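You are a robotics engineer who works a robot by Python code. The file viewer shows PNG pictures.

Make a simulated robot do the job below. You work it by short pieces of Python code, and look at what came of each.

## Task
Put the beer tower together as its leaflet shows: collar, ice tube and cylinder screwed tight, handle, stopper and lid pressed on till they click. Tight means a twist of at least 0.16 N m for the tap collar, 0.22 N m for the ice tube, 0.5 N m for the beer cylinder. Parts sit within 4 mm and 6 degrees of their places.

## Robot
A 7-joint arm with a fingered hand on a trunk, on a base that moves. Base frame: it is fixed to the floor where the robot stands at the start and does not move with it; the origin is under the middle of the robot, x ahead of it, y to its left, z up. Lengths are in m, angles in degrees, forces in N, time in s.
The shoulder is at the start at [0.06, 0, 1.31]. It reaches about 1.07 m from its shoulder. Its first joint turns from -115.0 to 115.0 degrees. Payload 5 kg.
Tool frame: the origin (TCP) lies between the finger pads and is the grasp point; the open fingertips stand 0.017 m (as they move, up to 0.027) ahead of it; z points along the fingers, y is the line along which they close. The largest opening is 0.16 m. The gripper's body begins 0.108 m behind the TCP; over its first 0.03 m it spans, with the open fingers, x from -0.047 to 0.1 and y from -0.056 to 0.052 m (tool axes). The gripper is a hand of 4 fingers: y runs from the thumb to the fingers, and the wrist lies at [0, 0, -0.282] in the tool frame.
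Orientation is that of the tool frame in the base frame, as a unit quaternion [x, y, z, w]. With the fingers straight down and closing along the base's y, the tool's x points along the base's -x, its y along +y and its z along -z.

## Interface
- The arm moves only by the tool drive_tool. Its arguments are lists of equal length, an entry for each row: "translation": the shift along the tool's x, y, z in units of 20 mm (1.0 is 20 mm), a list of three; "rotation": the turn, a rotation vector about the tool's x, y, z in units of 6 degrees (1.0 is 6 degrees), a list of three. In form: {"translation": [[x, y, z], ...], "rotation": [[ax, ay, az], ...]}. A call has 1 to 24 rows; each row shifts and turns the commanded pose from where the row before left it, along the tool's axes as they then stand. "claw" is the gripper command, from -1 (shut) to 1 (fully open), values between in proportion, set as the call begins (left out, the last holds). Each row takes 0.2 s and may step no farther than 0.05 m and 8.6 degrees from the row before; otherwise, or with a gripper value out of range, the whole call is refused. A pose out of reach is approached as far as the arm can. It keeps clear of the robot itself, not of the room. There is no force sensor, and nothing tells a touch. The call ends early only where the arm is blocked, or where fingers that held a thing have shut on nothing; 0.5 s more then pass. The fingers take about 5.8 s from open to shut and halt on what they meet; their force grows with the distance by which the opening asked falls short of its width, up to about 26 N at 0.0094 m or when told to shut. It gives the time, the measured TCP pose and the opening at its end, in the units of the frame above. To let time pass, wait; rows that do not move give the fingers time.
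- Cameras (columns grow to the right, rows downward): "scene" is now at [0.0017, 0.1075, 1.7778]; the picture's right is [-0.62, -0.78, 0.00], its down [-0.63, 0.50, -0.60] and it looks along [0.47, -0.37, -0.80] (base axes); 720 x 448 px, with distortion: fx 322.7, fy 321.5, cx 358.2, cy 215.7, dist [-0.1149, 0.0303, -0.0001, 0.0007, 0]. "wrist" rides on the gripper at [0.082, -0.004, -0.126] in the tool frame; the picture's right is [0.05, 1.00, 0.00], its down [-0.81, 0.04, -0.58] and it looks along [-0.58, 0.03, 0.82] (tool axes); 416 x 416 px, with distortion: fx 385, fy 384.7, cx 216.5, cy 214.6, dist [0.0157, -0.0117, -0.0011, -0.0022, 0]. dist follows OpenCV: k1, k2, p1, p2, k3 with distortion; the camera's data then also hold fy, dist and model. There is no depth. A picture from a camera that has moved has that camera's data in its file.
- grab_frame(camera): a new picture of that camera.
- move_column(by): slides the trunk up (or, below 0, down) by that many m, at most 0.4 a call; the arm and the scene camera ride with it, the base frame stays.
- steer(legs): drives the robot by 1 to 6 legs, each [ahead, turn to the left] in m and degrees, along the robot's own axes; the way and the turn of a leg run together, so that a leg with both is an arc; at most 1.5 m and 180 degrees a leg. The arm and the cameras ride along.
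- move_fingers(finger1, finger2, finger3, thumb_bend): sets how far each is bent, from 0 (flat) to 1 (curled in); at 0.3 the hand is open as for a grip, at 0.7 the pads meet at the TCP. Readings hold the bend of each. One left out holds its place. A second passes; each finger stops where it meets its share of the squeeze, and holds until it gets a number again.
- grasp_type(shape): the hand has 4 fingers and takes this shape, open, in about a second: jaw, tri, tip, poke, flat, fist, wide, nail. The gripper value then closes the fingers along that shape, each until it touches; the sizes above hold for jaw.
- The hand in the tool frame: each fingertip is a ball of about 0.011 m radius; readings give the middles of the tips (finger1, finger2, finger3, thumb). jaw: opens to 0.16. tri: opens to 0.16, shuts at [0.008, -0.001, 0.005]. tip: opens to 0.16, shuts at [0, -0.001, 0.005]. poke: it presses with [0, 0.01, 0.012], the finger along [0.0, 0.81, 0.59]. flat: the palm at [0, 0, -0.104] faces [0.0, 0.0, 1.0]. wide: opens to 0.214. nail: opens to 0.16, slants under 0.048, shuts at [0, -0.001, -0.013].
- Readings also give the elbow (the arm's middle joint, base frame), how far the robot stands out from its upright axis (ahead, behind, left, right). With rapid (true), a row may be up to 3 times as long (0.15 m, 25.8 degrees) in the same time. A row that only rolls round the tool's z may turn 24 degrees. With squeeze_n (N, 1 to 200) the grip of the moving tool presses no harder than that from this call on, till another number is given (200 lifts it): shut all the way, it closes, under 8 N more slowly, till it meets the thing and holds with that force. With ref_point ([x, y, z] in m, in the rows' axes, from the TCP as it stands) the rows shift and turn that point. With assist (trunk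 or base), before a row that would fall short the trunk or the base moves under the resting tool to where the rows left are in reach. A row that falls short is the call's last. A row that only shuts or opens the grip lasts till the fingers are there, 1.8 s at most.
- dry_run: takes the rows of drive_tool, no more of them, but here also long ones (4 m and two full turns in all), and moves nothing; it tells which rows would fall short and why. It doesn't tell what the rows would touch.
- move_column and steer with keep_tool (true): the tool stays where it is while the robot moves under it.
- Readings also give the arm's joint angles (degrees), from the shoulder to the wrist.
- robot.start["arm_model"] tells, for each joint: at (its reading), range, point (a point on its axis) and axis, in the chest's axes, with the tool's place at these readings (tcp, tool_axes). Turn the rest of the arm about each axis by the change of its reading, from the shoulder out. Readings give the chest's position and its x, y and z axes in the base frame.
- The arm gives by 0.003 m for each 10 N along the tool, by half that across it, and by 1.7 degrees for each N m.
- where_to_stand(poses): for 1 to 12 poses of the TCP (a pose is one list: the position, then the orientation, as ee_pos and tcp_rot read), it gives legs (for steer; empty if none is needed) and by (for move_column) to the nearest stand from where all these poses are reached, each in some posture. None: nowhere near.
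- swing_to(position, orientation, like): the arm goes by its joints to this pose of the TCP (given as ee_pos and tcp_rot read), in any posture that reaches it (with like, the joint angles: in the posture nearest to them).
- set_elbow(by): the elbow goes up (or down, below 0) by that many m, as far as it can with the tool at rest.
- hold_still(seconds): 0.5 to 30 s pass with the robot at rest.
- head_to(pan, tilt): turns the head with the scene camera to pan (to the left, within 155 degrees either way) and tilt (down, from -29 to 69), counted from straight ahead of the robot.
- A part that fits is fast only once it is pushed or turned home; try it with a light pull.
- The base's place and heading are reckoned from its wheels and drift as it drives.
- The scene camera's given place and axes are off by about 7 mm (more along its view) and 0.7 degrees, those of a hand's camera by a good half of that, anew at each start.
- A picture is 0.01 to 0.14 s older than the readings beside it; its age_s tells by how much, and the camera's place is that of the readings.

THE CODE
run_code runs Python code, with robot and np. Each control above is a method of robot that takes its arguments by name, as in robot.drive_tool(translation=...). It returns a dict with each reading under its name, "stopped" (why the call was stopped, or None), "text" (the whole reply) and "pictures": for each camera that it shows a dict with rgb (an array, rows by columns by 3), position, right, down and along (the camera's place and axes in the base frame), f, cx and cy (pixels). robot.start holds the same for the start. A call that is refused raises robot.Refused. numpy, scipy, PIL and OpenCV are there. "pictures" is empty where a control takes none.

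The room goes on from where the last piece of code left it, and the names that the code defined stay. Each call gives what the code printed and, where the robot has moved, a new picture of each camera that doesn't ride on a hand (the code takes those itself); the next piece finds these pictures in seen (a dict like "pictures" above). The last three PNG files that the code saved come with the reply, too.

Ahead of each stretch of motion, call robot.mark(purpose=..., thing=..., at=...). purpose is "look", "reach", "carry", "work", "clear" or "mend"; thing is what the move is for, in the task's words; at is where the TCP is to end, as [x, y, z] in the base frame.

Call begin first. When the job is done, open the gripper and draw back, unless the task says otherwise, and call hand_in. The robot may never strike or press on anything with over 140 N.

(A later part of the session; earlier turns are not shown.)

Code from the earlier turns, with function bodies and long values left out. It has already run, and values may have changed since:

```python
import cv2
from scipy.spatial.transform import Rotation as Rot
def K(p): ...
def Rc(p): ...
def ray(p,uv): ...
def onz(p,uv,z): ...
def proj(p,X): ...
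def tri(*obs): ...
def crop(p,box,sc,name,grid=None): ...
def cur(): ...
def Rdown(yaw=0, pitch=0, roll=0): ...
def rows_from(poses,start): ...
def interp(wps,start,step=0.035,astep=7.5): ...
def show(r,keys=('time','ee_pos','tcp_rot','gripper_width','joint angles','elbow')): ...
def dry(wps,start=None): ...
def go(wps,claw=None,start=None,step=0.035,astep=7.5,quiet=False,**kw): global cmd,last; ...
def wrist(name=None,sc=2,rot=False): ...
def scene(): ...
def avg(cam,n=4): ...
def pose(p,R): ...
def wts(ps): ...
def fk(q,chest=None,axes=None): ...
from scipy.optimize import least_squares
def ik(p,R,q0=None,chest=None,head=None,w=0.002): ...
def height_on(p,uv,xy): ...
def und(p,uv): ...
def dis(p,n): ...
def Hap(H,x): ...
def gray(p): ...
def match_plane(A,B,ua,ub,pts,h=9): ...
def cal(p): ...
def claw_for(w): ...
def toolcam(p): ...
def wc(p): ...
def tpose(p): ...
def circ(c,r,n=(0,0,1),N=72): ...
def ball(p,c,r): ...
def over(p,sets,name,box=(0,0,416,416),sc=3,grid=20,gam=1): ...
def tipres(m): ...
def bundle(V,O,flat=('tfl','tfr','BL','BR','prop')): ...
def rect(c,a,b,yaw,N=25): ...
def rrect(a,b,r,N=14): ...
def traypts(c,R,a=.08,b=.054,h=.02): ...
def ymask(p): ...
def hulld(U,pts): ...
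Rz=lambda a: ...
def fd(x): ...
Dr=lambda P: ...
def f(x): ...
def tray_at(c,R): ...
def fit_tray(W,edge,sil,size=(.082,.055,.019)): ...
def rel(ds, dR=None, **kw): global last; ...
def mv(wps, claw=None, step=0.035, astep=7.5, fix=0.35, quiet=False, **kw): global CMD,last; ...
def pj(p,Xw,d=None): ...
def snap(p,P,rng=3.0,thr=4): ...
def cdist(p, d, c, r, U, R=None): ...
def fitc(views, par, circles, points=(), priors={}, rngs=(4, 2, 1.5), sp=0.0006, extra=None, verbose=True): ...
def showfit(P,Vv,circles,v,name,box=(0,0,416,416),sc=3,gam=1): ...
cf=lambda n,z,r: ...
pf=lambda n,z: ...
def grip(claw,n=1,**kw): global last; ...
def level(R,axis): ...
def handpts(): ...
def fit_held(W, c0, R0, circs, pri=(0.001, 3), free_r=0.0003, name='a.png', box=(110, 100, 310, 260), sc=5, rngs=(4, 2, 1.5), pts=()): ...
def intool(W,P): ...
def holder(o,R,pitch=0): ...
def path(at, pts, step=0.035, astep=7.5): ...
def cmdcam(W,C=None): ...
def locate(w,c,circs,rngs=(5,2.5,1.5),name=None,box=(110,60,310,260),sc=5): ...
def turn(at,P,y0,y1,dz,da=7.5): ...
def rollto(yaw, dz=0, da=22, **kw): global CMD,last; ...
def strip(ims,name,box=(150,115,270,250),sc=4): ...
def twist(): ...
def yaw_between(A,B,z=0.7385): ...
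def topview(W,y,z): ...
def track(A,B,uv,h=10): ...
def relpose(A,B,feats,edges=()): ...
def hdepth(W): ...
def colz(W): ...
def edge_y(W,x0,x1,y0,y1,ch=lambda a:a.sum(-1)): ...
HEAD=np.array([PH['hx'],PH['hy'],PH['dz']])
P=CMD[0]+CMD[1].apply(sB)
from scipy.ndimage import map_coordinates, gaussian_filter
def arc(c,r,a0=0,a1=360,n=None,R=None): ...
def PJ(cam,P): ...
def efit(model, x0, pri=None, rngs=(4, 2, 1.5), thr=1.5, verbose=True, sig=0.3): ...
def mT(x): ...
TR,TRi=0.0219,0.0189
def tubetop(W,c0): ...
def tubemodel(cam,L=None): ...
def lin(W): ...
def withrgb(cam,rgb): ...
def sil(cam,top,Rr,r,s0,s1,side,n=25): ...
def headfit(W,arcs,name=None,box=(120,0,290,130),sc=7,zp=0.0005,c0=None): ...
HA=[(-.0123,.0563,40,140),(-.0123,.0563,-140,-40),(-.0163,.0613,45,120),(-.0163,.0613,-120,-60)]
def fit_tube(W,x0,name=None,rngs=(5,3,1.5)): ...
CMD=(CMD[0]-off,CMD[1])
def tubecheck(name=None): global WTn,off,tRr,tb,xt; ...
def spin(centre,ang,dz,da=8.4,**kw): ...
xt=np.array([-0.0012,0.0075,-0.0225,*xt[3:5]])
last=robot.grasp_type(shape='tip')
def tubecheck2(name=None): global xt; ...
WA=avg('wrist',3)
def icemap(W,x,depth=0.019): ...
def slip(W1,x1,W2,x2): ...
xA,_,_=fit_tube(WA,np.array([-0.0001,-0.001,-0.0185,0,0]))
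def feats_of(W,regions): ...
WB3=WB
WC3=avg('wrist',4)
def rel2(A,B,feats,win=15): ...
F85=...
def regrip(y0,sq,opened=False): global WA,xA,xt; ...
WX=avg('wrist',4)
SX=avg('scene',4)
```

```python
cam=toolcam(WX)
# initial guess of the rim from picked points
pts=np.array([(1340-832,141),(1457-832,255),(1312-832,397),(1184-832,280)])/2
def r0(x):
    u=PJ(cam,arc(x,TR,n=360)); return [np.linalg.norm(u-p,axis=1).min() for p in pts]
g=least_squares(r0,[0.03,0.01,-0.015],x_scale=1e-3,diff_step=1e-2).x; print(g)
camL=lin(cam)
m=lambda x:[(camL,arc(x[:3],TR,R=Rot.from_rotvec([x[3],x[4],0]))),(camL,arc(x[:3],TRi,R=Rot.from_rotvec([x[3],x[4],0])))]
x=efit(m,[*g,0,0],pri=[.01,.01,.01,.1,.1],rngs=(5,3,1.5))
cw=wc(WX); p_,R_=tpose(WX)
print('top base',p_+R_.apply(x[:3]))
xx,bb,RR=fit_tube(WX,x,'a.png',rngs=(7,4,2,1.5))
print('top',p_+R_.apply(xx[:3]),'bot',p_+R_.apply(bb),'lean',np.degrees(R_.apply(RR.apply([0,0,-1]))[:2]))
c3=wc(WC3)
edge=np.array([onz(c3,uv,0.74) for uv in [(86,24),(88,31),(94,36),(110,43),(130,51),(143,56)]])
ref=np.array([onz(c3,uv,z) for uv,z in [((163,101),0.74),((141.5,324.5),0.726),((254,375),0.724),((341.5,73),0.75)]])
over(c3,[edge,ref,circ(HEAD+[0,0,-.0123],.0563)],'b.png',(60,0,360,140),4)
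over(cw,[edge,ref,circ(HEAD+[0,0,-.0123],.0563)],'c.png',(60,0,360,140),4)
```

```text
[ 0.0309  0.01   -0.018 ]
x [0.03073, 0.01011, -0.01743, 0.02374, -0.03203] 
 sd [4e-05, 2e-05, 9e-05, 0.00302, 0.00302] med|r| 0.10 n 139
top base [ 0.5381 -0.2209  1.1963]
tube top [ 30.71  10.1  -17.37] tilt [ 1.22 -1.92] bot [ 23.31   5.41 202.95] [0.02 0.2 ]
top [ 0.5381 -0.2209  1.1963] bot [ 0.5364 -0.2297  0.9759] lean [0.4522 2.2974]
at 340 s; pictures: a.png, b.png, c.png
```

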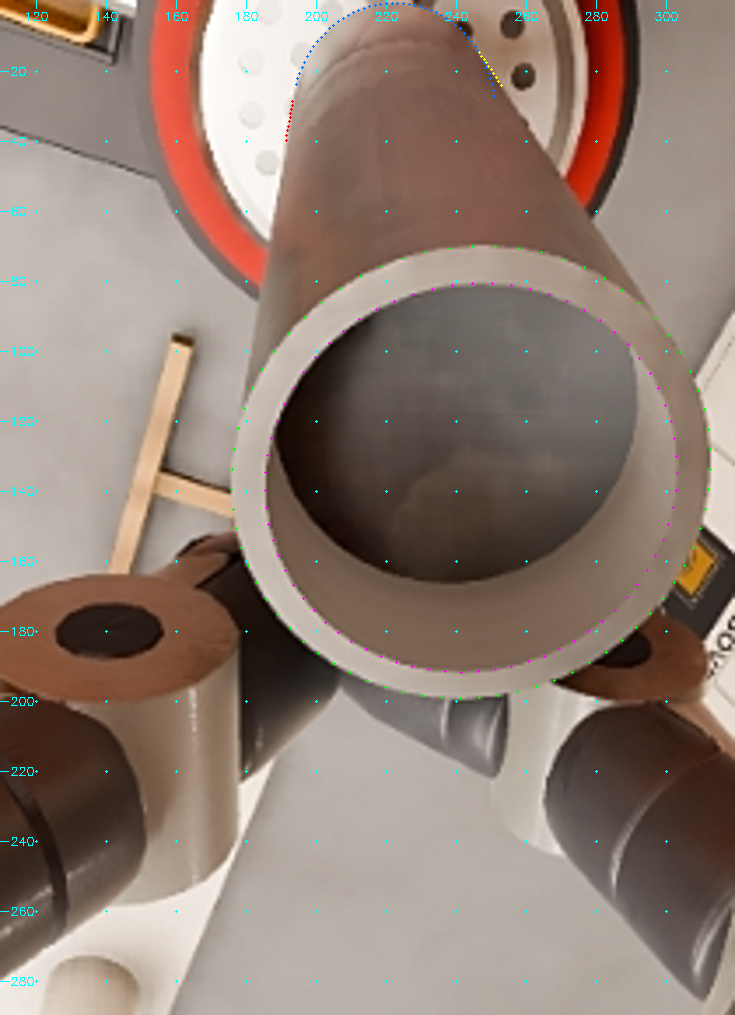

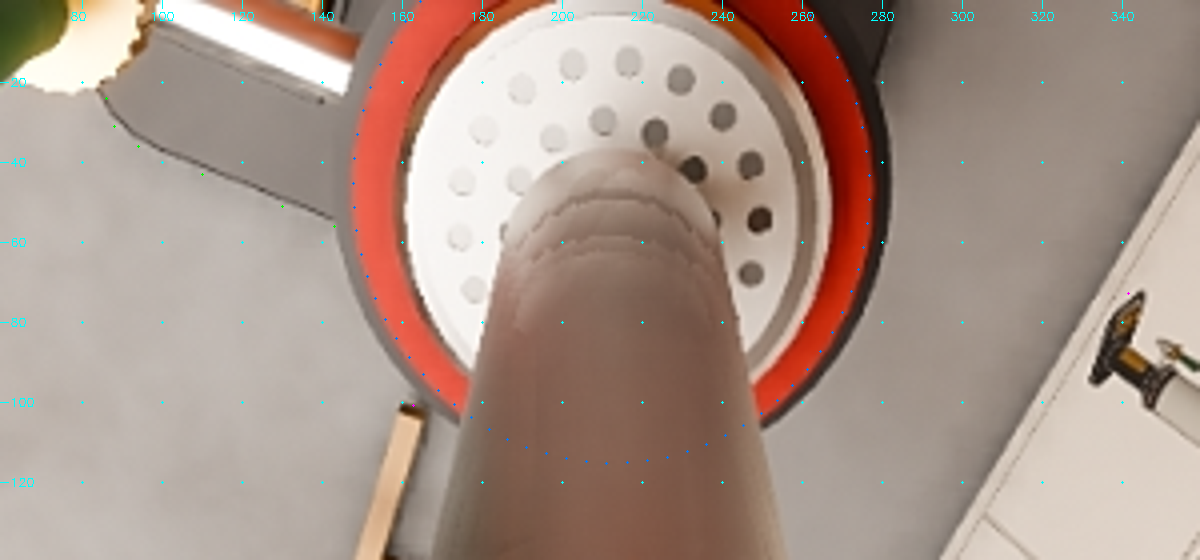

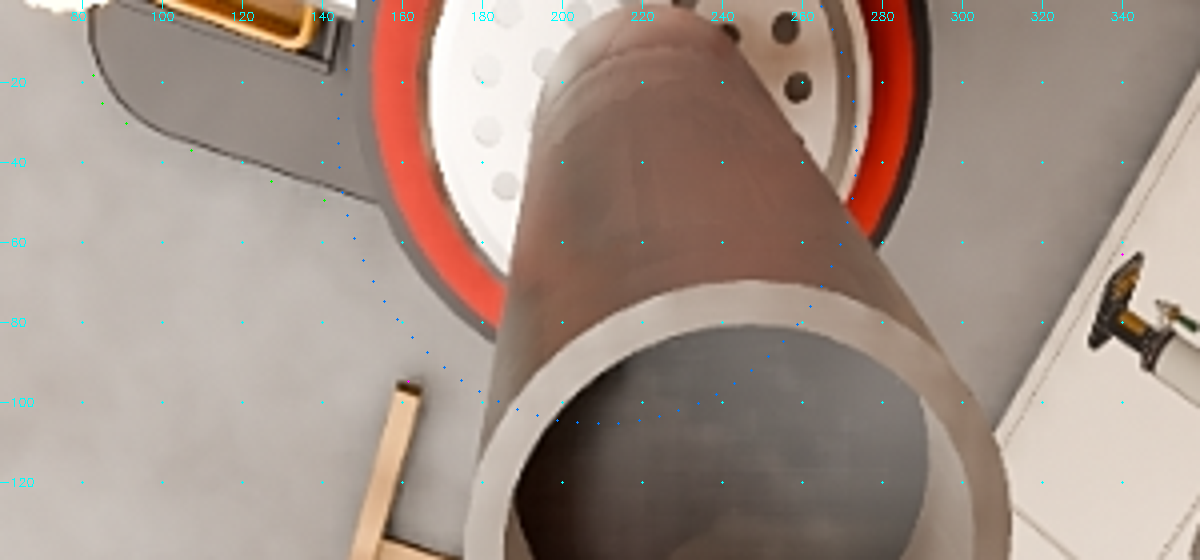

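```python
CMD=cur()
tgt=CMD[0]+np.array([-0.19,-0.98,0])*0.027+[0,0,-0.002]
robot.mark(purpose="mend",thing="ice tube",at=[float(v) for v in tgt])
mv([(tgt,CMD[1])],step=0.003,fix=0)
WX2=avg('wrist',4)
def rimfind(W,c0,span=0.01,dzs=(0,)):
    cam=toolcam(W); g=gaussian_filter(cam['rgb'].astype(float).mean(2),0.8); gy,gx=np.gradient(g); gm=np.hypot(gx,gy); best=None
    for dz in dzs:
      for dx in np.arange(-span,span+1e-6,0.0005):
        for dy in np.arange(-span,span+1e-6,0.0005):
            c=np.array(c0)+[dx,dy,dz]; u=PJ(cam,np.r_[arc(c,TR,n=36),arc(c,TRi,n=36)])
            s=np.minimum(map_coordinates(gm,[u[:,1],u[:,0]],order=1),8).mean()
            if best is None or s>best[0]: best=(s,c)
    return best[1]
g=rimfind(WX2,[0.038,0.01,-0.017]); print(g)
xx,bb,RR=fit_tube(WX2,np.r_[g,0,0],'a.png',rngs=(7,4,2,1.5))
p_,R_=tpose(WX2)
print('top',p_+R_.apply(xx[:3]),'bot',p_+R_.apply(bb),'lean',np.degrees(R_.apply(RR.apply([0,0,-1]))[:2]))
over(wc(WX2),[edge,ref,circ(HEAD+[0,0,-.0123],.0563)],'c.png',(0,0,416,416),2.5)
```

```text
t 342.2 p [ 0.5244 -0.2755  1.1753] err [-0.6  3.9 -2.1] [0.15 0.17 0.57] w 0.0 q [-42.2, 53.8, -75.3, 111.9, -99.0, -77.1, 144.8] elbow [0.2671, -0.0032, 1.6006]
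[ 0.0355  0.012  -0.017 ]
tube top [ 36.19  11.97 -18.49] tilt [-0.03  0.35] bot [ 37.54  12.07 202.  ] [0.03 1.88]
top [ 0.533  -0.2379  1.1935] bot [ 0.5347 -0.2371  0.973 ] lean [-0.4487 -0.2028]
at 342 s; pictures: scene, a.png, c.png
```

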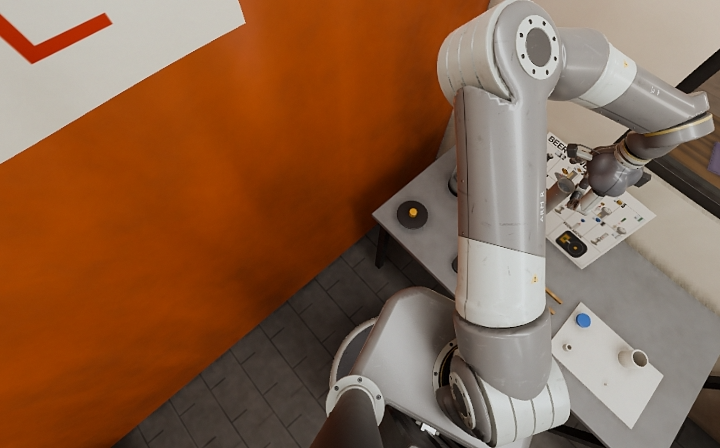

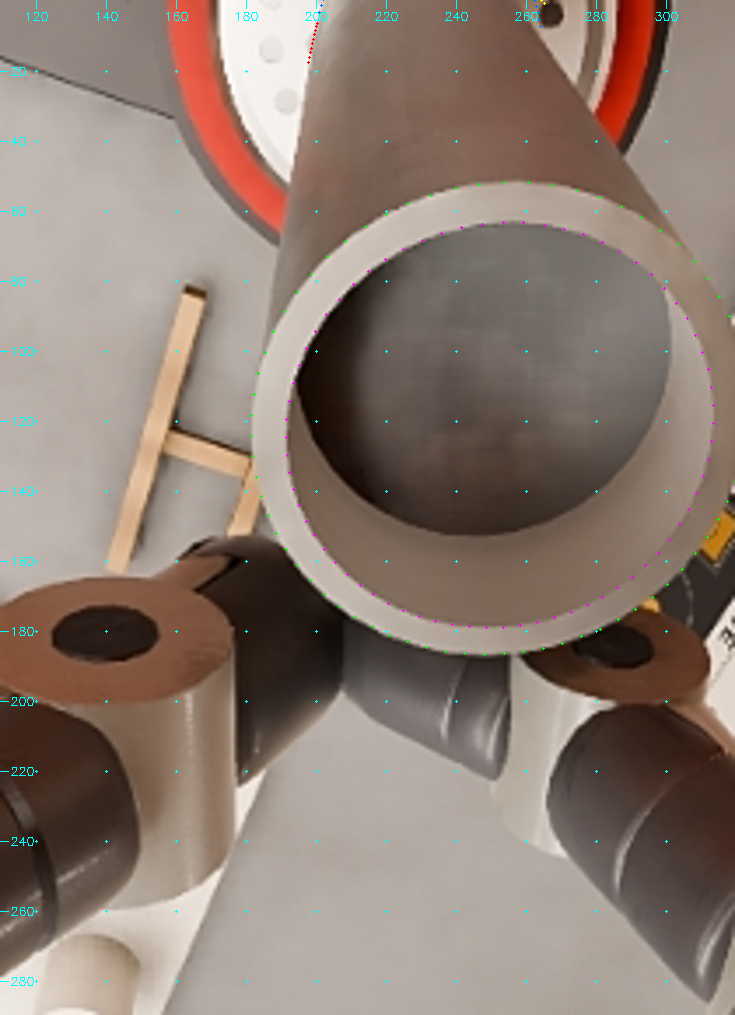

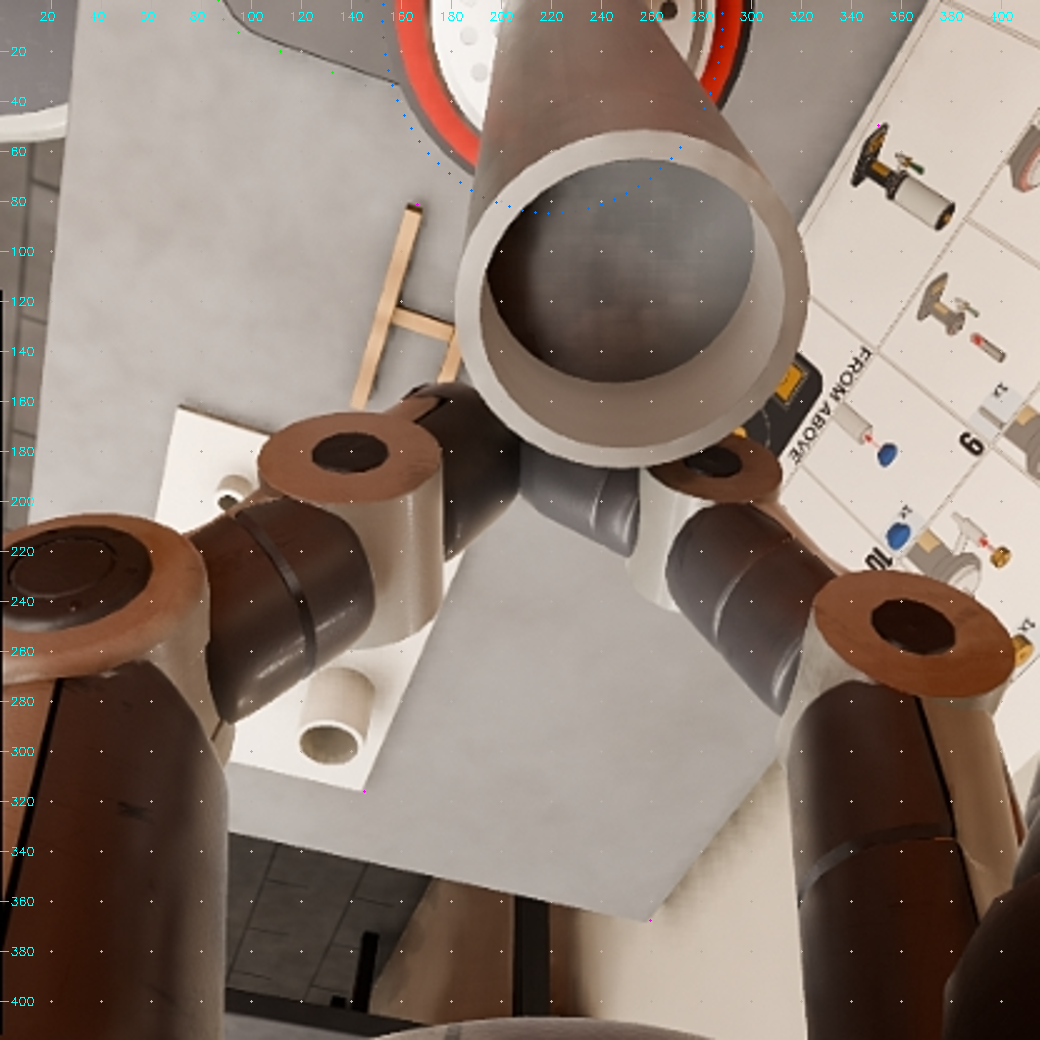

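```python
CMD=(p_.copy(),CMD[1])
TOPc=p_+R_.apply(xx[:3])
HEAD_old=HEAD.copy(); HEAD=np.r_[TOPc[:2],HEAD[2]]
R=Rdown(-75,0)
robot.mark(purpose="mend",thing="ice tube",at=[float(v) for v in TOPc-[0,0,0.019]])
mv([(CMD[0]+CMD[1].apply([-0.001,0.006,0]),CMD[1])],fix=0,claw=claw_for(0.062))
grip(claw_for(0.062),1)
print(last['gripper_width'])
if last['gripper_width']<0.058: grip(claw_for(0.062),1)
mv([(TOPc-R.apply([0.03,-0.0006,-0.019]),R),(TOPc-R.apply([0,-0.0006,-0.019]),R)],fix=0,step=0.012)
YAWC=[-75]
xt[2]=-0.019
e=tubecheck2('a.png')
```

```text
t 342.9 p [ 0.53   -0.2756  1.175 ] err [-0.2 -0.  -0.1] [0.15 0.17 0.57] w 0.0455 q [-41.6, 54.0, -75.0, 110.8, -99.1, -77.6, 145.6] elbow [0.2717, -0.0047, 1.5989]
t 343.5 None w 0.0623 [[0.0302, 0.1257, -0.0156], [0.0001, 0.0433, 0.0059], [-0.0302, 0.1253, -0.0155], [-0.0002, -0.0441, 0.004]] [0.53, -0.2756, 1.1751]
0.0623
t 344.9 p [ 0.5326 -0.2381  1.175 ] err [-1.  -0.3  0.5] [-0.16 -0.02  0.37] w 0.0618 q [-45.2, 53.4, -73.9, 110.4, -100.2, -77.2, 139.8] elbow [0.258, 0.0075, 1.6028]
tube top [ -0.58   0.72 -18.74] tilt [ 0.07 -0.15] bot [ -1.14   0.46 201.76] [0.02 0.06]
head off mm [ 1.12 -0.39  2.23]
tube bottom rel head [ 0.19 -0.44  9.37] axis lean deg [0.03 0.16]
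at 345 s; pictures: scene, a.png
```

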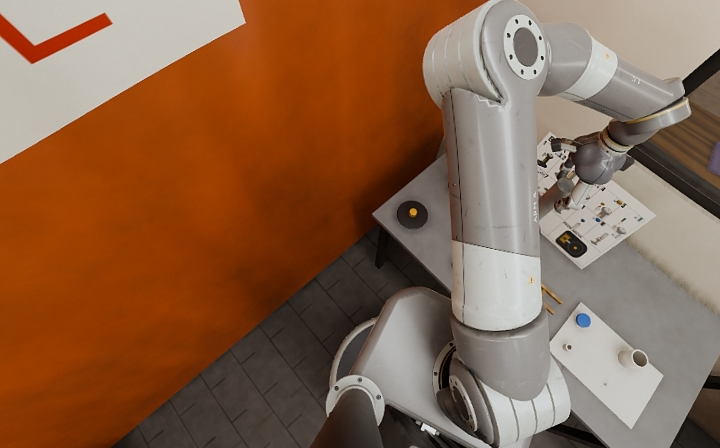

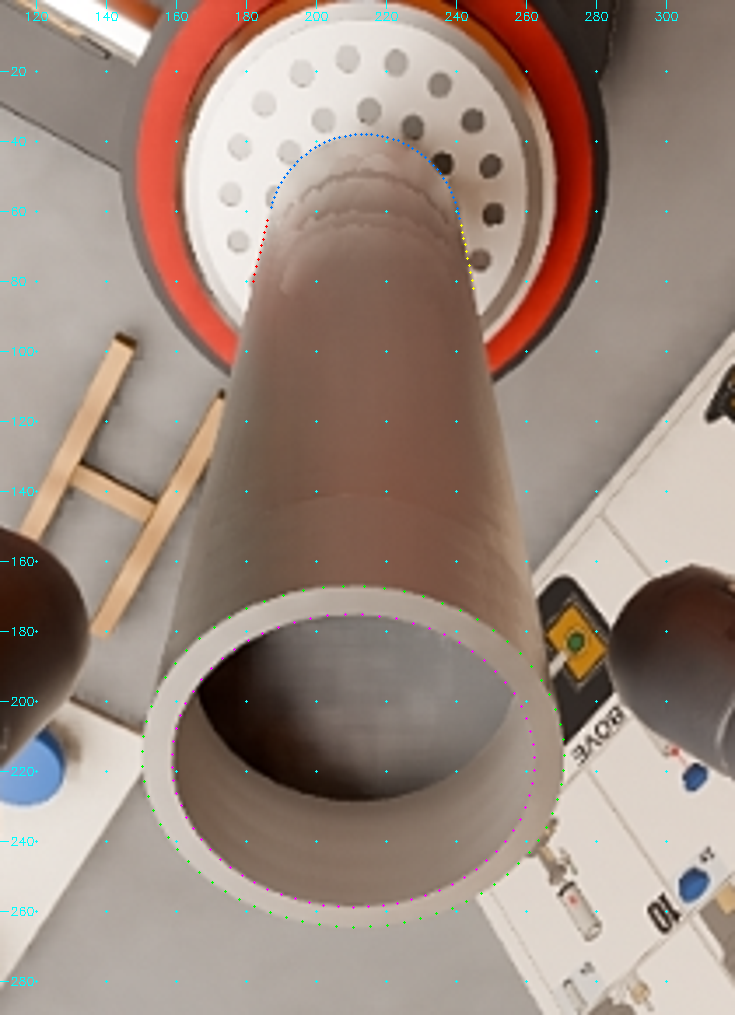

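```python
robot.mark(purpose="work",thing="ice tube",at=[float(v) for v in CMD[0]])
d=np.array([xt[0],xt[1]+0.0004,0])
mv([(CMD[0]+CMD[1].apply(0.8*d),CMD[1])],fix=0,claw=-1,squeeze_n=25)
grip(-1,2,squeeze_n=25)
e=tubecheck2(); WA=WTn
rollto(-85,0,da=2.5)
e=tubecheck(); WB5=WTn
print(last['fingertips'])
grip(claw_for(0.06),1)
e=tubecheck2(); WC5=WTn
F=feats_of(WB5,[((165,10,255,60),0.9625,10),((325,65,375,120),0.76,5),((352,125,395,172),0.83,4),((140,95,168,150),0.74,3),((108,295,145,325),0.79,3),((130,318,148,334),0.726,1),((240,368,262,384),0.724,1),((308,262,336,290),0.83,3),((10,5,60,36),1.035,2),((82,20,110,45),0.735,2)])
s=rel2(WB5,WC5,F); print('torque',-s/1.7)
strip([WA,WB5,WC5],'a.png',(90,0,330,290),2)
```

```text
t 345.5 p [ 0.5346 -0.2385  1.1745] err [ 0.1 -0.5  0. ] [-0.02  0.16  0.37] w 0.0505 q [-44.9, 53.4, -73.7, 110.0, -100.2, -77.4, 139.9] elbow [0.2564, 0.0047, 1.6031]
t 346.7 None w 0.0386 [[0.03, 0.1117, -0.005], [0.0005, 0.0293, 0.0054], [-0.0299, 0.1122, -0.005], [-0.0002, -0.0326, 0.004]] [0.5354, -0.2378, 1.1736]
tube top [  0.23  -0.37 -19.46] tilt [ 0.07 -0.22] bot [ -0.62  -0.66 201.04] [0.03 0.1 ]
head off mm [ 0.9  -0.31  3.13]
tube bottom rel head [ 0.19 -0.52  9.2 ] axis lean deg [0.01 0.23]
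t 347.8 yaw -85 p [ 0.5354 -0.2375  1.1738] err [ 0.9  0.5 -0.7] [ 0.25 -0.07  1.16] w 0.0381 q [-45.1, 53.6, -74.0, 110.3, -99.7, -77.4, 148.6]
tube top [ -0.09  -0.37 -19.21] tilt [ 0.21 -0.31] bot [ -1.28  -1.17 201.29] [0.03 0.03]
head off mm [ 0.26 -0.98  2.88]
tube bottom rel head [ 0.25 -0.46  9.19] axis lean deg [0.18 0.33]
[[0.0298, 0.0981, 0.0034], [0.0002, 0.0274, 0.0062], [-0.0297, 0.0993, 0.0024], [-0.0005, -0.0308, 0.003]]
t 349.3 None w 0.0597 [[0.03, 0.1205, -0.0119], [-0.0006, 0.0399, 0.0059], [-0.0297, 0.1242, -0.014], [0.0, -0.0418, 0.0049]] [0.5345, -0.2381, 1.1759]
tube top [ -0.17  -0.43 -18.56] tilt [ 0.17 -0.28] bot [ -1.24  -1.07 201.93] [0.03 0.07]
head off mm [ 0.39 -0.91  2.01]
tube bottom rel head [ 0.21 -0.48  9.42] axis lean deg [0.14 0.29]
hand moved: rot deg [-0.053  0.017 -0.643] +- 0.009 mm [-0.04  0.07  0.62] n 31 res 0.043
torque 0.3780138222513821
at 349 s; pictures: scene, a.png
```

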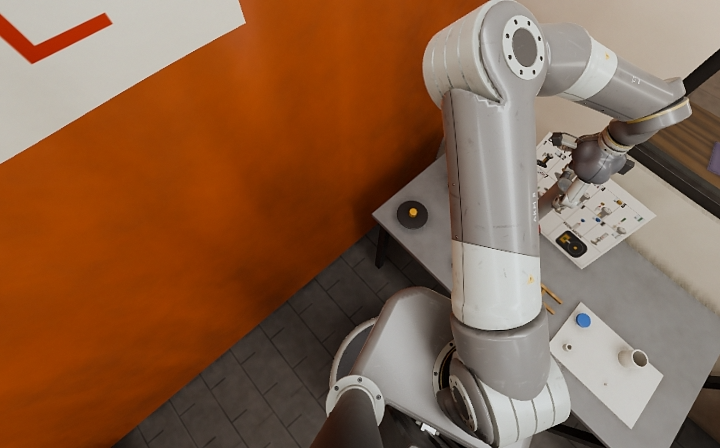

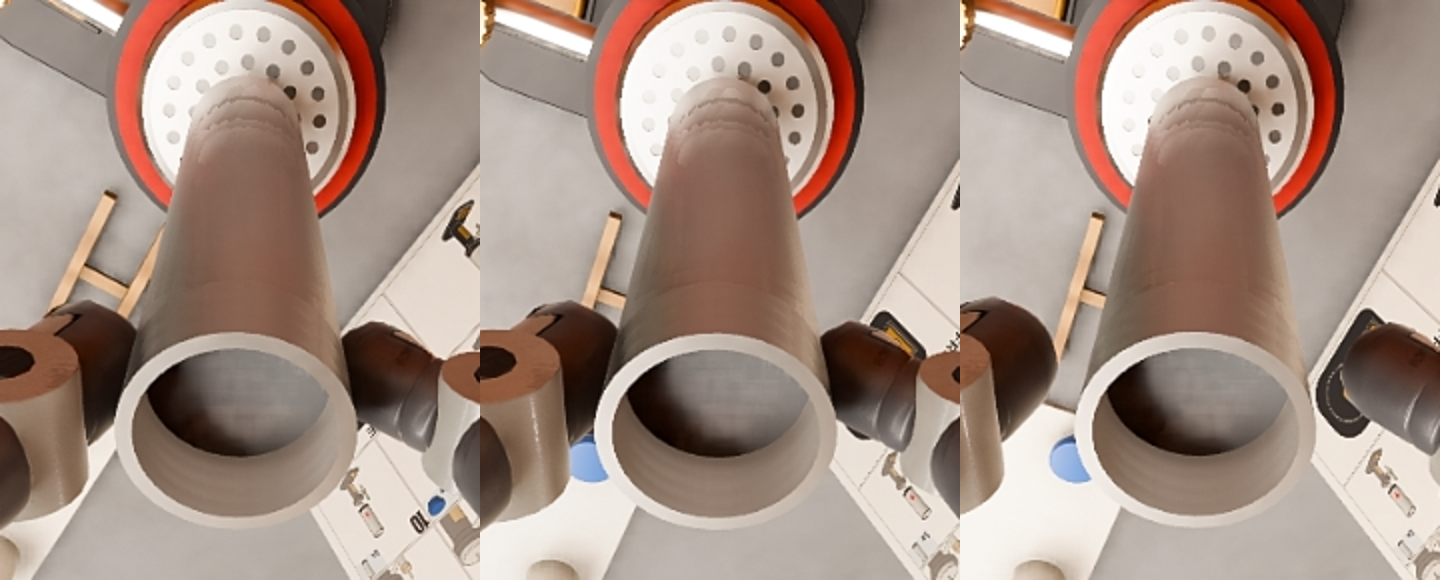

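```python
TOPc=CMD[0]+CMD[1].apply(xt[:3]); print(TOPc)
HEAD=HEAD+[0.0008,-0.0004,0]; TTOP=np.r_[HEAD[:2],1.1935]
STP=np.array([0.4645,-0.6040,0.7491])
robot.mark(purpose="reach",thing="stopper",at=[float(v) for v in STP])
R=Rdown(-80,0)
mv([(CMD[0]+[0,0,0.035],CMD[1],0.02),(np.array([0.525,-0.29,1.225]),CMD[1]),(np.array([0.49,-0.48,1.12]),R,0.045),(np.array([0.4645,-0.59,0.92]),R,0.045)],claw=claw_for(0.066))
def armgap(q=None,top=1.21,r=0.024):
    q=np.array(last['joint angles']) if q is None else q
    pts=ik(*fk(q)[:2],q)[2]
    best=1
    for a,b in zip(pts[1:-1],pts[2:]):
        for t in np.linspace(0,1,20):
            P=a+(b-a)*t; h=max(np.hypot(*(P[:2]-HEAD[:2]))-r,0); v=max(P[2]-top,0); best=min(best,np.hypot(h,v))
    return best,pts[3],pts[4]
print(armgap())
q=np.array(last['joint angles'])
for z in (0.86,0.80,0.75):
    q=ik(np.r_[STP[:2],z],R,q)[0]; print(z,armgap(q))
WS0=avg('wrist',4)
over(wc(WS0),[circ(STP,0.0235)],'a.png',(0,0,416,416),2.5)
```

```text
[ 0.5341 -0.2382  1.193 ]
t 352.9 p [ 0.465  -0.5903  0.9197] err [ 0.5 -0.3 -0.3] [0.29 0.35 0.55] w 0.0649 q [8.1, 81.1, -55.5, 91.0, -82.8, -65.8, 100.5] elbow [0.4114, -0.2638, 1.4175]
(np.float64(0.19172325389135172), array([ 0.4132, -0.2648,  1.4169]), array([ 0.4574, -0.3707,  1.352 ]))
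0.86 (np.float64(0.17015990416845728), array([ 0.4115, -0.2879,  1.3725]), array([ 0.4552, -0.3898,  1.3013]))
0.8 (np.float64(0.15134629648858056), array([ 0.4055, -0.3011,  1.3282]), array([ 0.4512, -0.3976,  1.2509]))
0.75 (np.float64(0.1464527176923987), array([ 0.3953, -0.3129,  1.2896]), array([ 0.4443, -0.4043,  1.2081]))
at 353 s; pictures: scene, a.png
```

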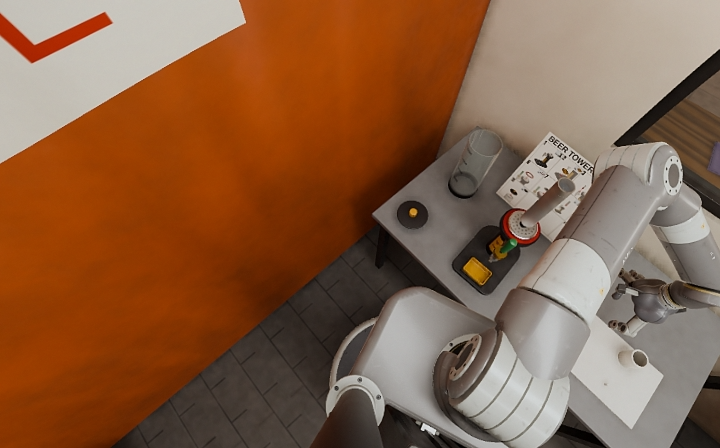

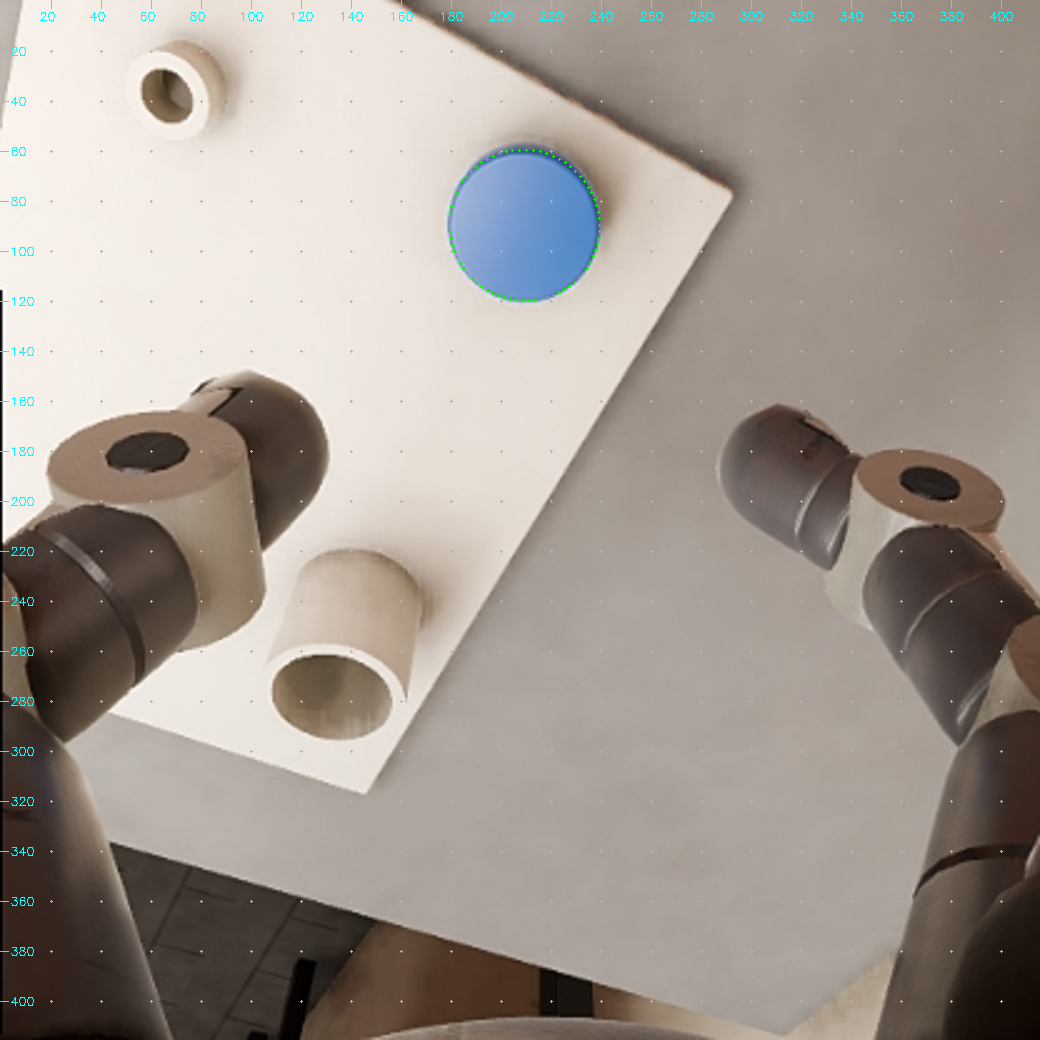

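```python
SC1=avg('scene',6)
mv([(STP+[0,0,0.06],R,0.04),(STP+[0,0,0.018],R,0.022)])
print(armgap())
WS1=avg('wrist',4); cS1=cmdcam(WS1)
cams=[lin(wc(WS0)),lin(wc(WS1))]
def mS(x):
    out=[]
    for i,cam in enumerate(cams):
        c=x[:3]+x[5+3*i:8+3*i]
        out.append((cam,arc(c,x[3],195,365)))
        out.append((cam,arc(c-[0,0,x[4]],x[3],40,160)))
    return out
xS=efit(mS,[*STP,0.0238,0.009]+[0]*6,pri=[.01,.01,.002,.002,.004]+[0.0008]*6)
over(wc(WS1),[p for cam,p in mS(xS) if cam is cams[1]],'a.png',(130,80,290,230),6)
```

```text
t 354.4 p [ 0.4654 -0.6038  0.7668] err [ 0.9  0.2 -0.3] [0.24 0.1  0.3 ] w 0.0649 q [15.3, 97.7, -49.9, 73.8, -78.3, -58.0, 100.6] elbow [0.3965, -0.3093, 1.3013]
(np.float64(0.14748122650137818), array([ 0.3986, -0.3093,  1.3034]), array([ 0.4473, -0.4023,  1.2235]))
x [0.46448, -0.60403, 0.74989, 0.02358, 0.00922, -0.00018, -0.00034, -9e-05, 0.00018, 0.00034, 0.00021] 
 sd [0.00059, 0.00085, 0.00145, 0.00016, 0.00043, 0.00059, 0.00065, 0.00078, 0.00059, 0.00065, 0.0007] med|r| 0.12 n 111
at 354 s; pictures: scene, a.png
```

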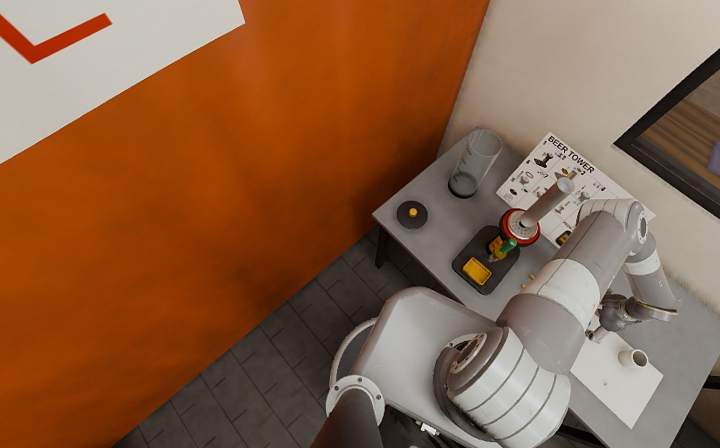

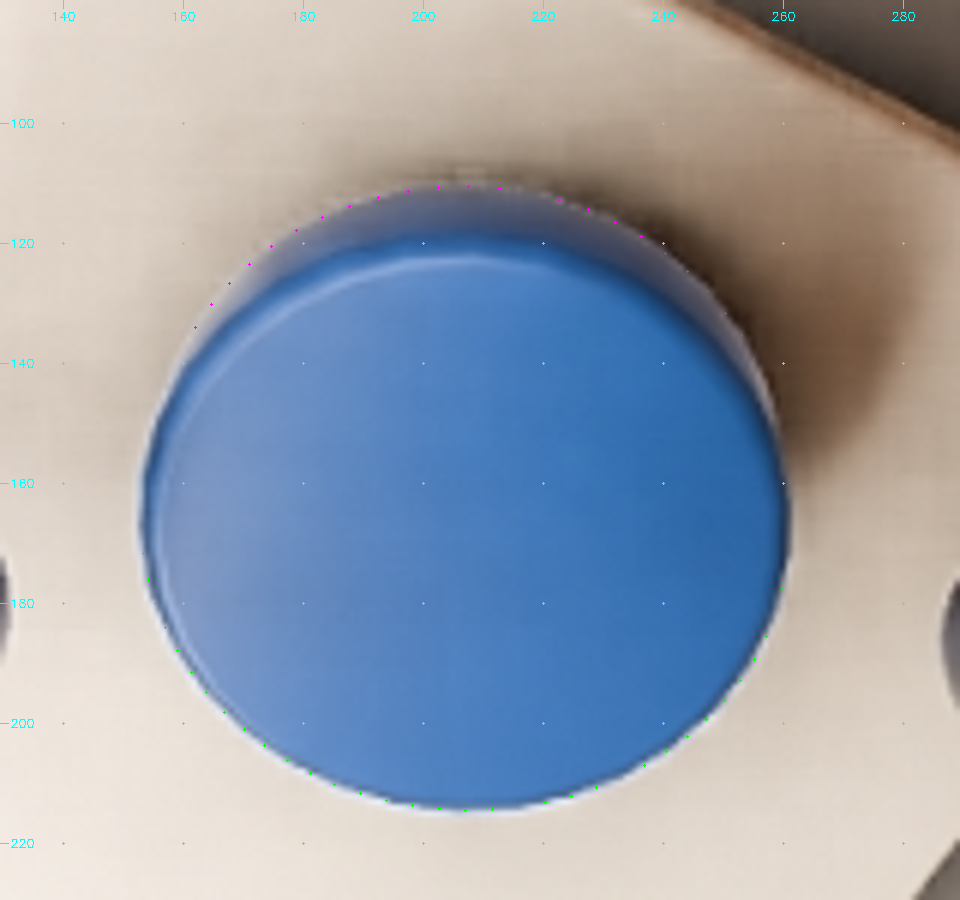

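```python
SR,SH=0.0236,0.0092
def fit_stop(W,x0,name=None,tp=0.05,a=(108,252),box=(120,110,300,260)):
    cam0=toolcam(W); cam=lin(cam0)
    def m(x):
        Rr=Rot.from_rotvec([x[3],x[4],0])
        return [(cam,arc(x[:3],SR,a[0],a[1],R=Rr,n=40)),(cam,arc(x[:3]+Rr.apply([0,0,SH]),SR,-62,62,R=Rr,n=40))]
    x=efit(m,x0,pri=[.01,.01,.01,tp,tp],rngs=(5,3,1.5),verbose=False)
    print('stopper top in tool',np.round(x[:3]*1e3,2),'tilt',np.round(np.degrees(x[3:5]),2))
    if name: over(cam0,[p for c_,p in m(x)],name,box,5)
    return x
x=fit_stop(WS1,[*intool(WS1,xS[:3]+xS[8:11]),0,0],tp=0.0005,a=(95,265))
P=CMD[0]+CMD[1].apply(x[:3]); print(P)
mv([(P-R.apply([0,-0.0007,0.0003]),R)],step=0.009,fix=0,claw=claw_for(0.055))
WS2=avg('wrist',4)
x=fit_stop(WS2,[0,-0.0007,0.0003,0,0],'a.png',tp=0.0005,a=(95,265))
print(last['fingertips'])
```

```text
Traceback (most recent call last):
  File "code143", line 11, in <module>
    x=fit_stop(WS1,[*intool(WS1,xS[:3]+xS[8:11]),0,0],tp=0.0005,a=(95,265))
  File "code143", line 7, in fit_stop
    x=efit(m,x0,pri=[.01,.01,.01,tp,tp],rngs=(5,3,1.5),verbose=False)
  File "code112", line 22, in efit
    x=np.array(x0,float); x0=np.array(x0,float); pri=np.full(len(x),1e3) if pri is None else np.array(pri,float)
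ValueError: setting an array element with a sequence. The requested array has an inhomogeneous shape after 1 dimensions. The detected shape was (4,) + inhomogeneous part.
at 354 s; pictures: none, as the robot has not moved
```

```python
def itool(W,P):
    p_,R_=tpose(W); return R_.inv().apply(np.asarray(P)-p_)
x=fit_stop(WS1,[*itool(WS1,xS[:3]+xS[8:11]),0,0],tp=0.0005,a=(95,265))
P=CMD[0]+CMD[1].apply(x[:3]); print(P)
mv([(P-R.apply([0,-0.0007,0.0003]),R)],step=0.009,fix=0,claw=claw_for(0.055))
WS2=avg('wrist',4)
x=fit_stop(WS2,[0,-0.0007,0.0003,0,0],'a.png',tp=0.0005,a=(95,265))
print(last['fingertips'])
```

```text
stopper top in tool [ 0.35 -1.23 16.24] tilt [ 0.01 -0.  ]
[ 0.4635 -0.6038  0.7508]
t 355.2 p [ 0.4662 -0.6057  0.7516] err [ 2.  -2.   0.5] [0.16 0.01 0.3 ] w 0.0507 q [16.2, 99.5, -49.6, 71.6, -78.4, -57.1, 101.0] elbow [0.3956, -0.314, 1.2927]
stopper top in tool [ 0.89 -1.83  0.76] tilt [0.01 0.  ]
[[0.0295, 0.1235, -0.0138], [-0.0005, 0.0332, 0.0052], [-0.0294, 0.1216, -0.0118], [0.0002, -0.0378, 0.0031]]
at 355 s; pictures: scene, a.png
```

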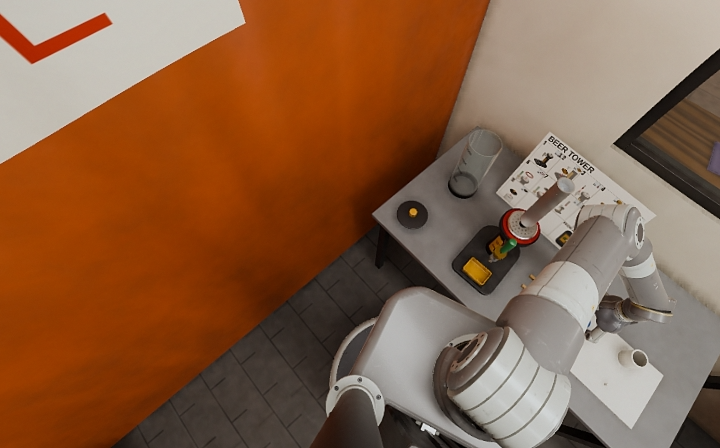

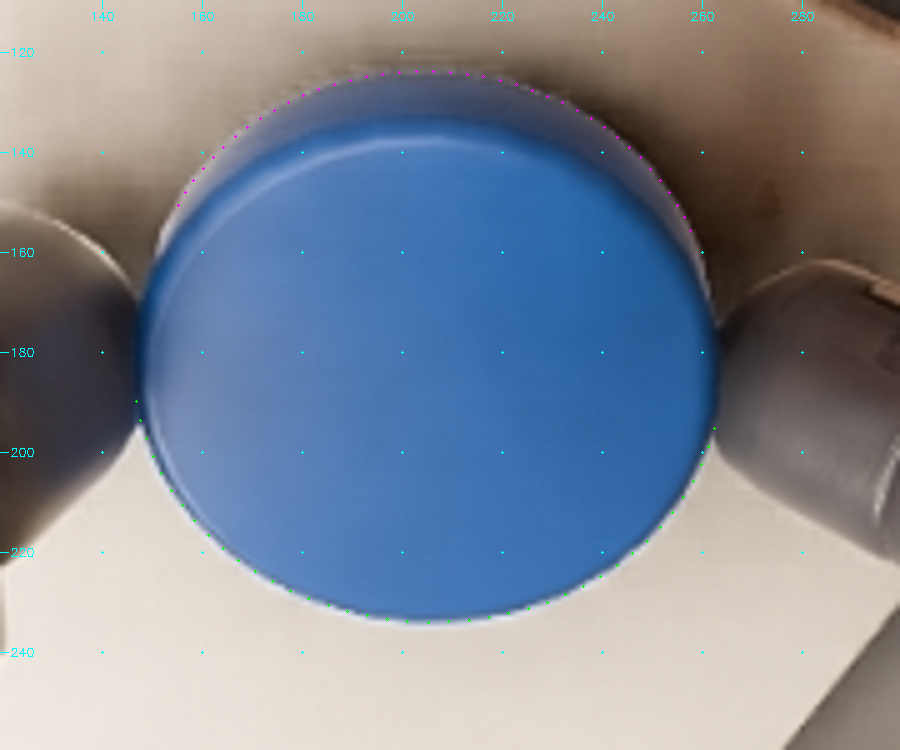

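```python
mv([(CMD[0]+CMD[1].apply([0.0007,-0.0004,0.0012]),R)],fix=0)
grip(-1,2,squeeze_n=14)
robot.mark(purpose="carry",thing="stopper",at=[float(v) for v in TTOP+[0,0,0.01]])
mv([(CMD[0]+[0,0,0.008],R,0.008),(CMD[0]+[0,0,0.05],R,0.025)],fix=0)
WS3=avg('wrist',4)
xs=fit_stop(WS3,[0.0003,-0.0012,-0.0003,0,0],'a.png')
print(last['fingertips'])
```

```text
t 355.7 p [ 0.4646 -0.6036  0.7505] err [ 0.9 -0.6  0.6] [ 0.09 -0.07  0.3 ] w 0.0551 q [16.0, 99.5, -49.4, 71.8, -78.2, -56.9, 100.7] elbow [0.3951, -0.3148, 1.291]
t 357.4 None w 0.0429 [[0.0298, 0.1068, -0.0013], [0.0005, 0.0313, 0.006], [-0.0304, 0.107, -0.0013], [0.0004, -0.0332, 0.0035]] [0.4645, -0.6037, 0.7505]
t 358.5 p [ 0.4636 -0.6031  0.802 ] err [-0.1 -0.1  2.1] [0.07 0.09 0.55] w 0.0429 q [13.9, 93.3, -50.3, 79.1, -79.0, -59.0, 98.8] elbow [0.4058, -0.2996, 1.3312]
stopper top in tool [-0.87  0.45 -1.03] tilt [ 0.52 -0.28]
[[0.0301, 0.098, 0.0041], [0.0005, 0.0313, 0.006], [-0.0294, 0.1009, 0.0018], [0.0004, -0.0332, 0.0035]]
at 359 s; pictures: scene, a.png
```

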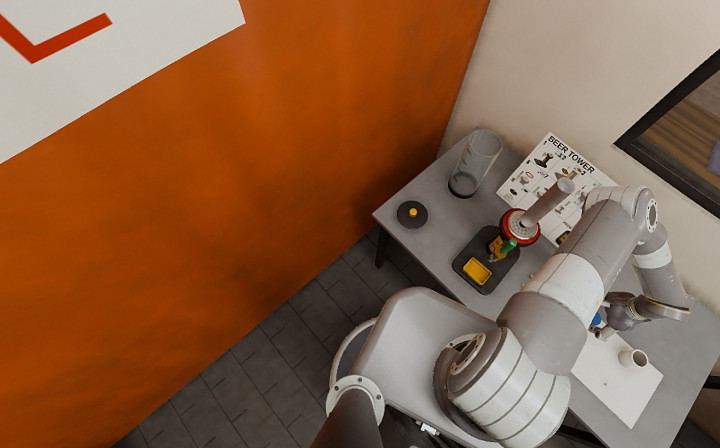

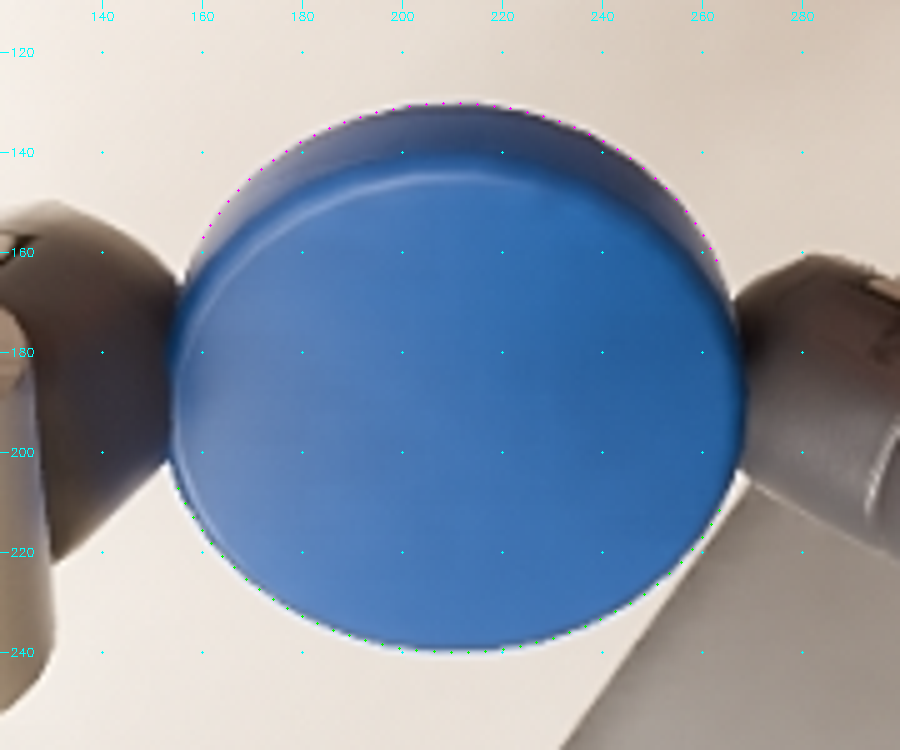

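```python
atS=holder(xs[:3],Rdown(0,0).inv(),0)
P0=CMD[0]+CMD[1].apply(xs[:3])
wps=path(atS,[(P0,-80),(np.array([0.475,-0.56,1.05]),-55),(np.array([0.495,-0.45,1.225]),-35),(np.array([0.52,-0.33,1.255]),-20),(TTOP+[0,0,0.0235+0.015],-10)],0.042,7.5)
mv(wps,step=0.047)
WS4=avg('wrist',4)
xs=fit_stop(WS4,xs)
def rimfit(W,c0,a=70,name=None,box=(120,70,300,260),inner=True,zp=0.002):
    cam0=toolcam(W); cam=lin(cam0)
    def m(x):
        o=[(cam,arc(x[:3],TR+x[3],-a,a,n=40)),(cam,sil(cam,x[:3],Rot.identity(),TR,0.008,0.06,-1)),(cam,sil(cam,x[:3],Rot.identity(),TR,0.008,0.06,1))]
        if inner: o.append((cam,arc(x[:3],TRi-x[3],-a+10,a-10,n=40)))
        return o
    x=efit(m,[*c0,0],pri=[.01,.01,zp,.0001],rngs=(4,2.5,1.5),verbose=False)
    print('rim in tool',np.round(x*1e3,2))
    if name: over(cam0,[p for c_,p in m(x)],name,box,5)
    return x[:3]
off=headfit(WS4,HA,zp=0.002)
rim=rimfit(WS4,CMD[1].inv().apply(TTOP+[off[0],off[1],0]-CMD[0]),name='a.png')
```

```text
t 362.4 p [ 0.5307 -0.2401  1.2324] err [-2.1 -1.5  1.4] [-0.33  0.14  0.36] w 0.0426 q [-47.7, 49.3, -78.9, 108.3, -104.3, -82.7, 80.0] elbow [0.2341, -0.0016, 1.624]
stopper top in tool [-0.74  0.47 -1.24] tilt [ 0.3  -0.02]
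head off mm [1.62 2.64 2.77]
rim in tool [-2.33  2.68 37.89  0.03]
at 362 s; pictures: scene, a.png
```

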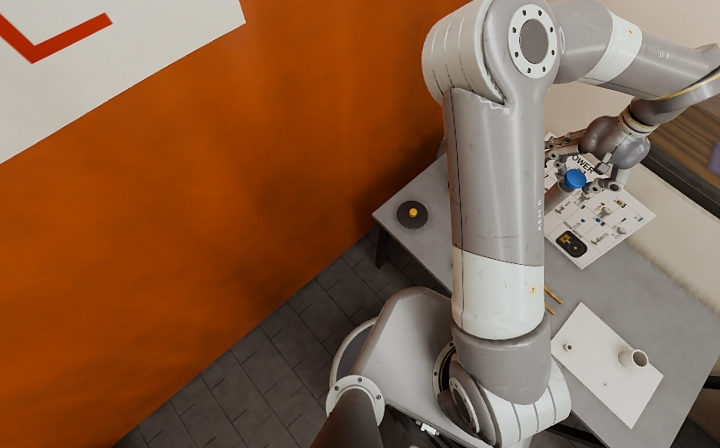

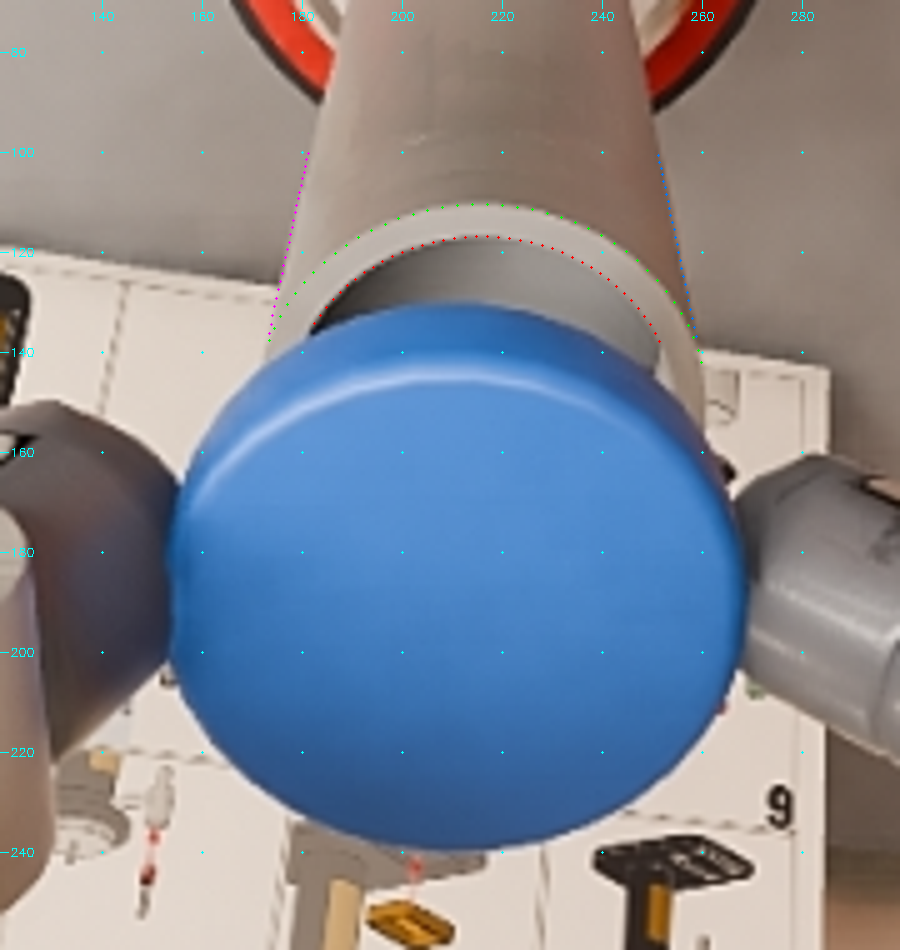

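```python
def tmove(d,step=0.005,**kw): return mv([(CMD[0]+CMD[1].apply(d),CMD[1])],fix=0,step=step,**kw)
def stopcheck(name=None,inner=False):
    global xs,rim,WSn
    WSn=avg('wrist',4); xs=fit_stop(WSn,xs)
    rim=rimfit(WSn,CMD[1].inv().apply(RIMc-CMD[0]),a=60,name=name,inner=inner,zp=0.0004)
    print('rim - stopper',np.round((rim-xs[:3])*1e3,2)); headfit(WSn,HA,zp=0.002)
RIMc=CMD[0]+CMD[1].apply(rim)
tmove([rim[0]-xs[0],rim[1]-xs[1],0.0135],0.007)
stopcheck('a.png',True)
```

```text
t 363.3 p [ 0.5344 -0.2388  1.2175] err [ 0.4 -1.6 -0.5] [0.1  0.31 0.17] w 0.0426 q [-46.7, 50.2, -77.3, 108.5, -103.1, -81.5, 79.0] elbow [0.2424, 0.0021, 1.62]
stopper top in tool [-0.78  0.44 -1.23] tilt [0.23 0.02]
rim in tool [ 0.44  0.28 23.83  0.03]
rim - stopper [ 1.22 -0.15 25.06]
head off mm [0.14 0.31 3.04]
at 363 s; pictures: scene, a.png
```

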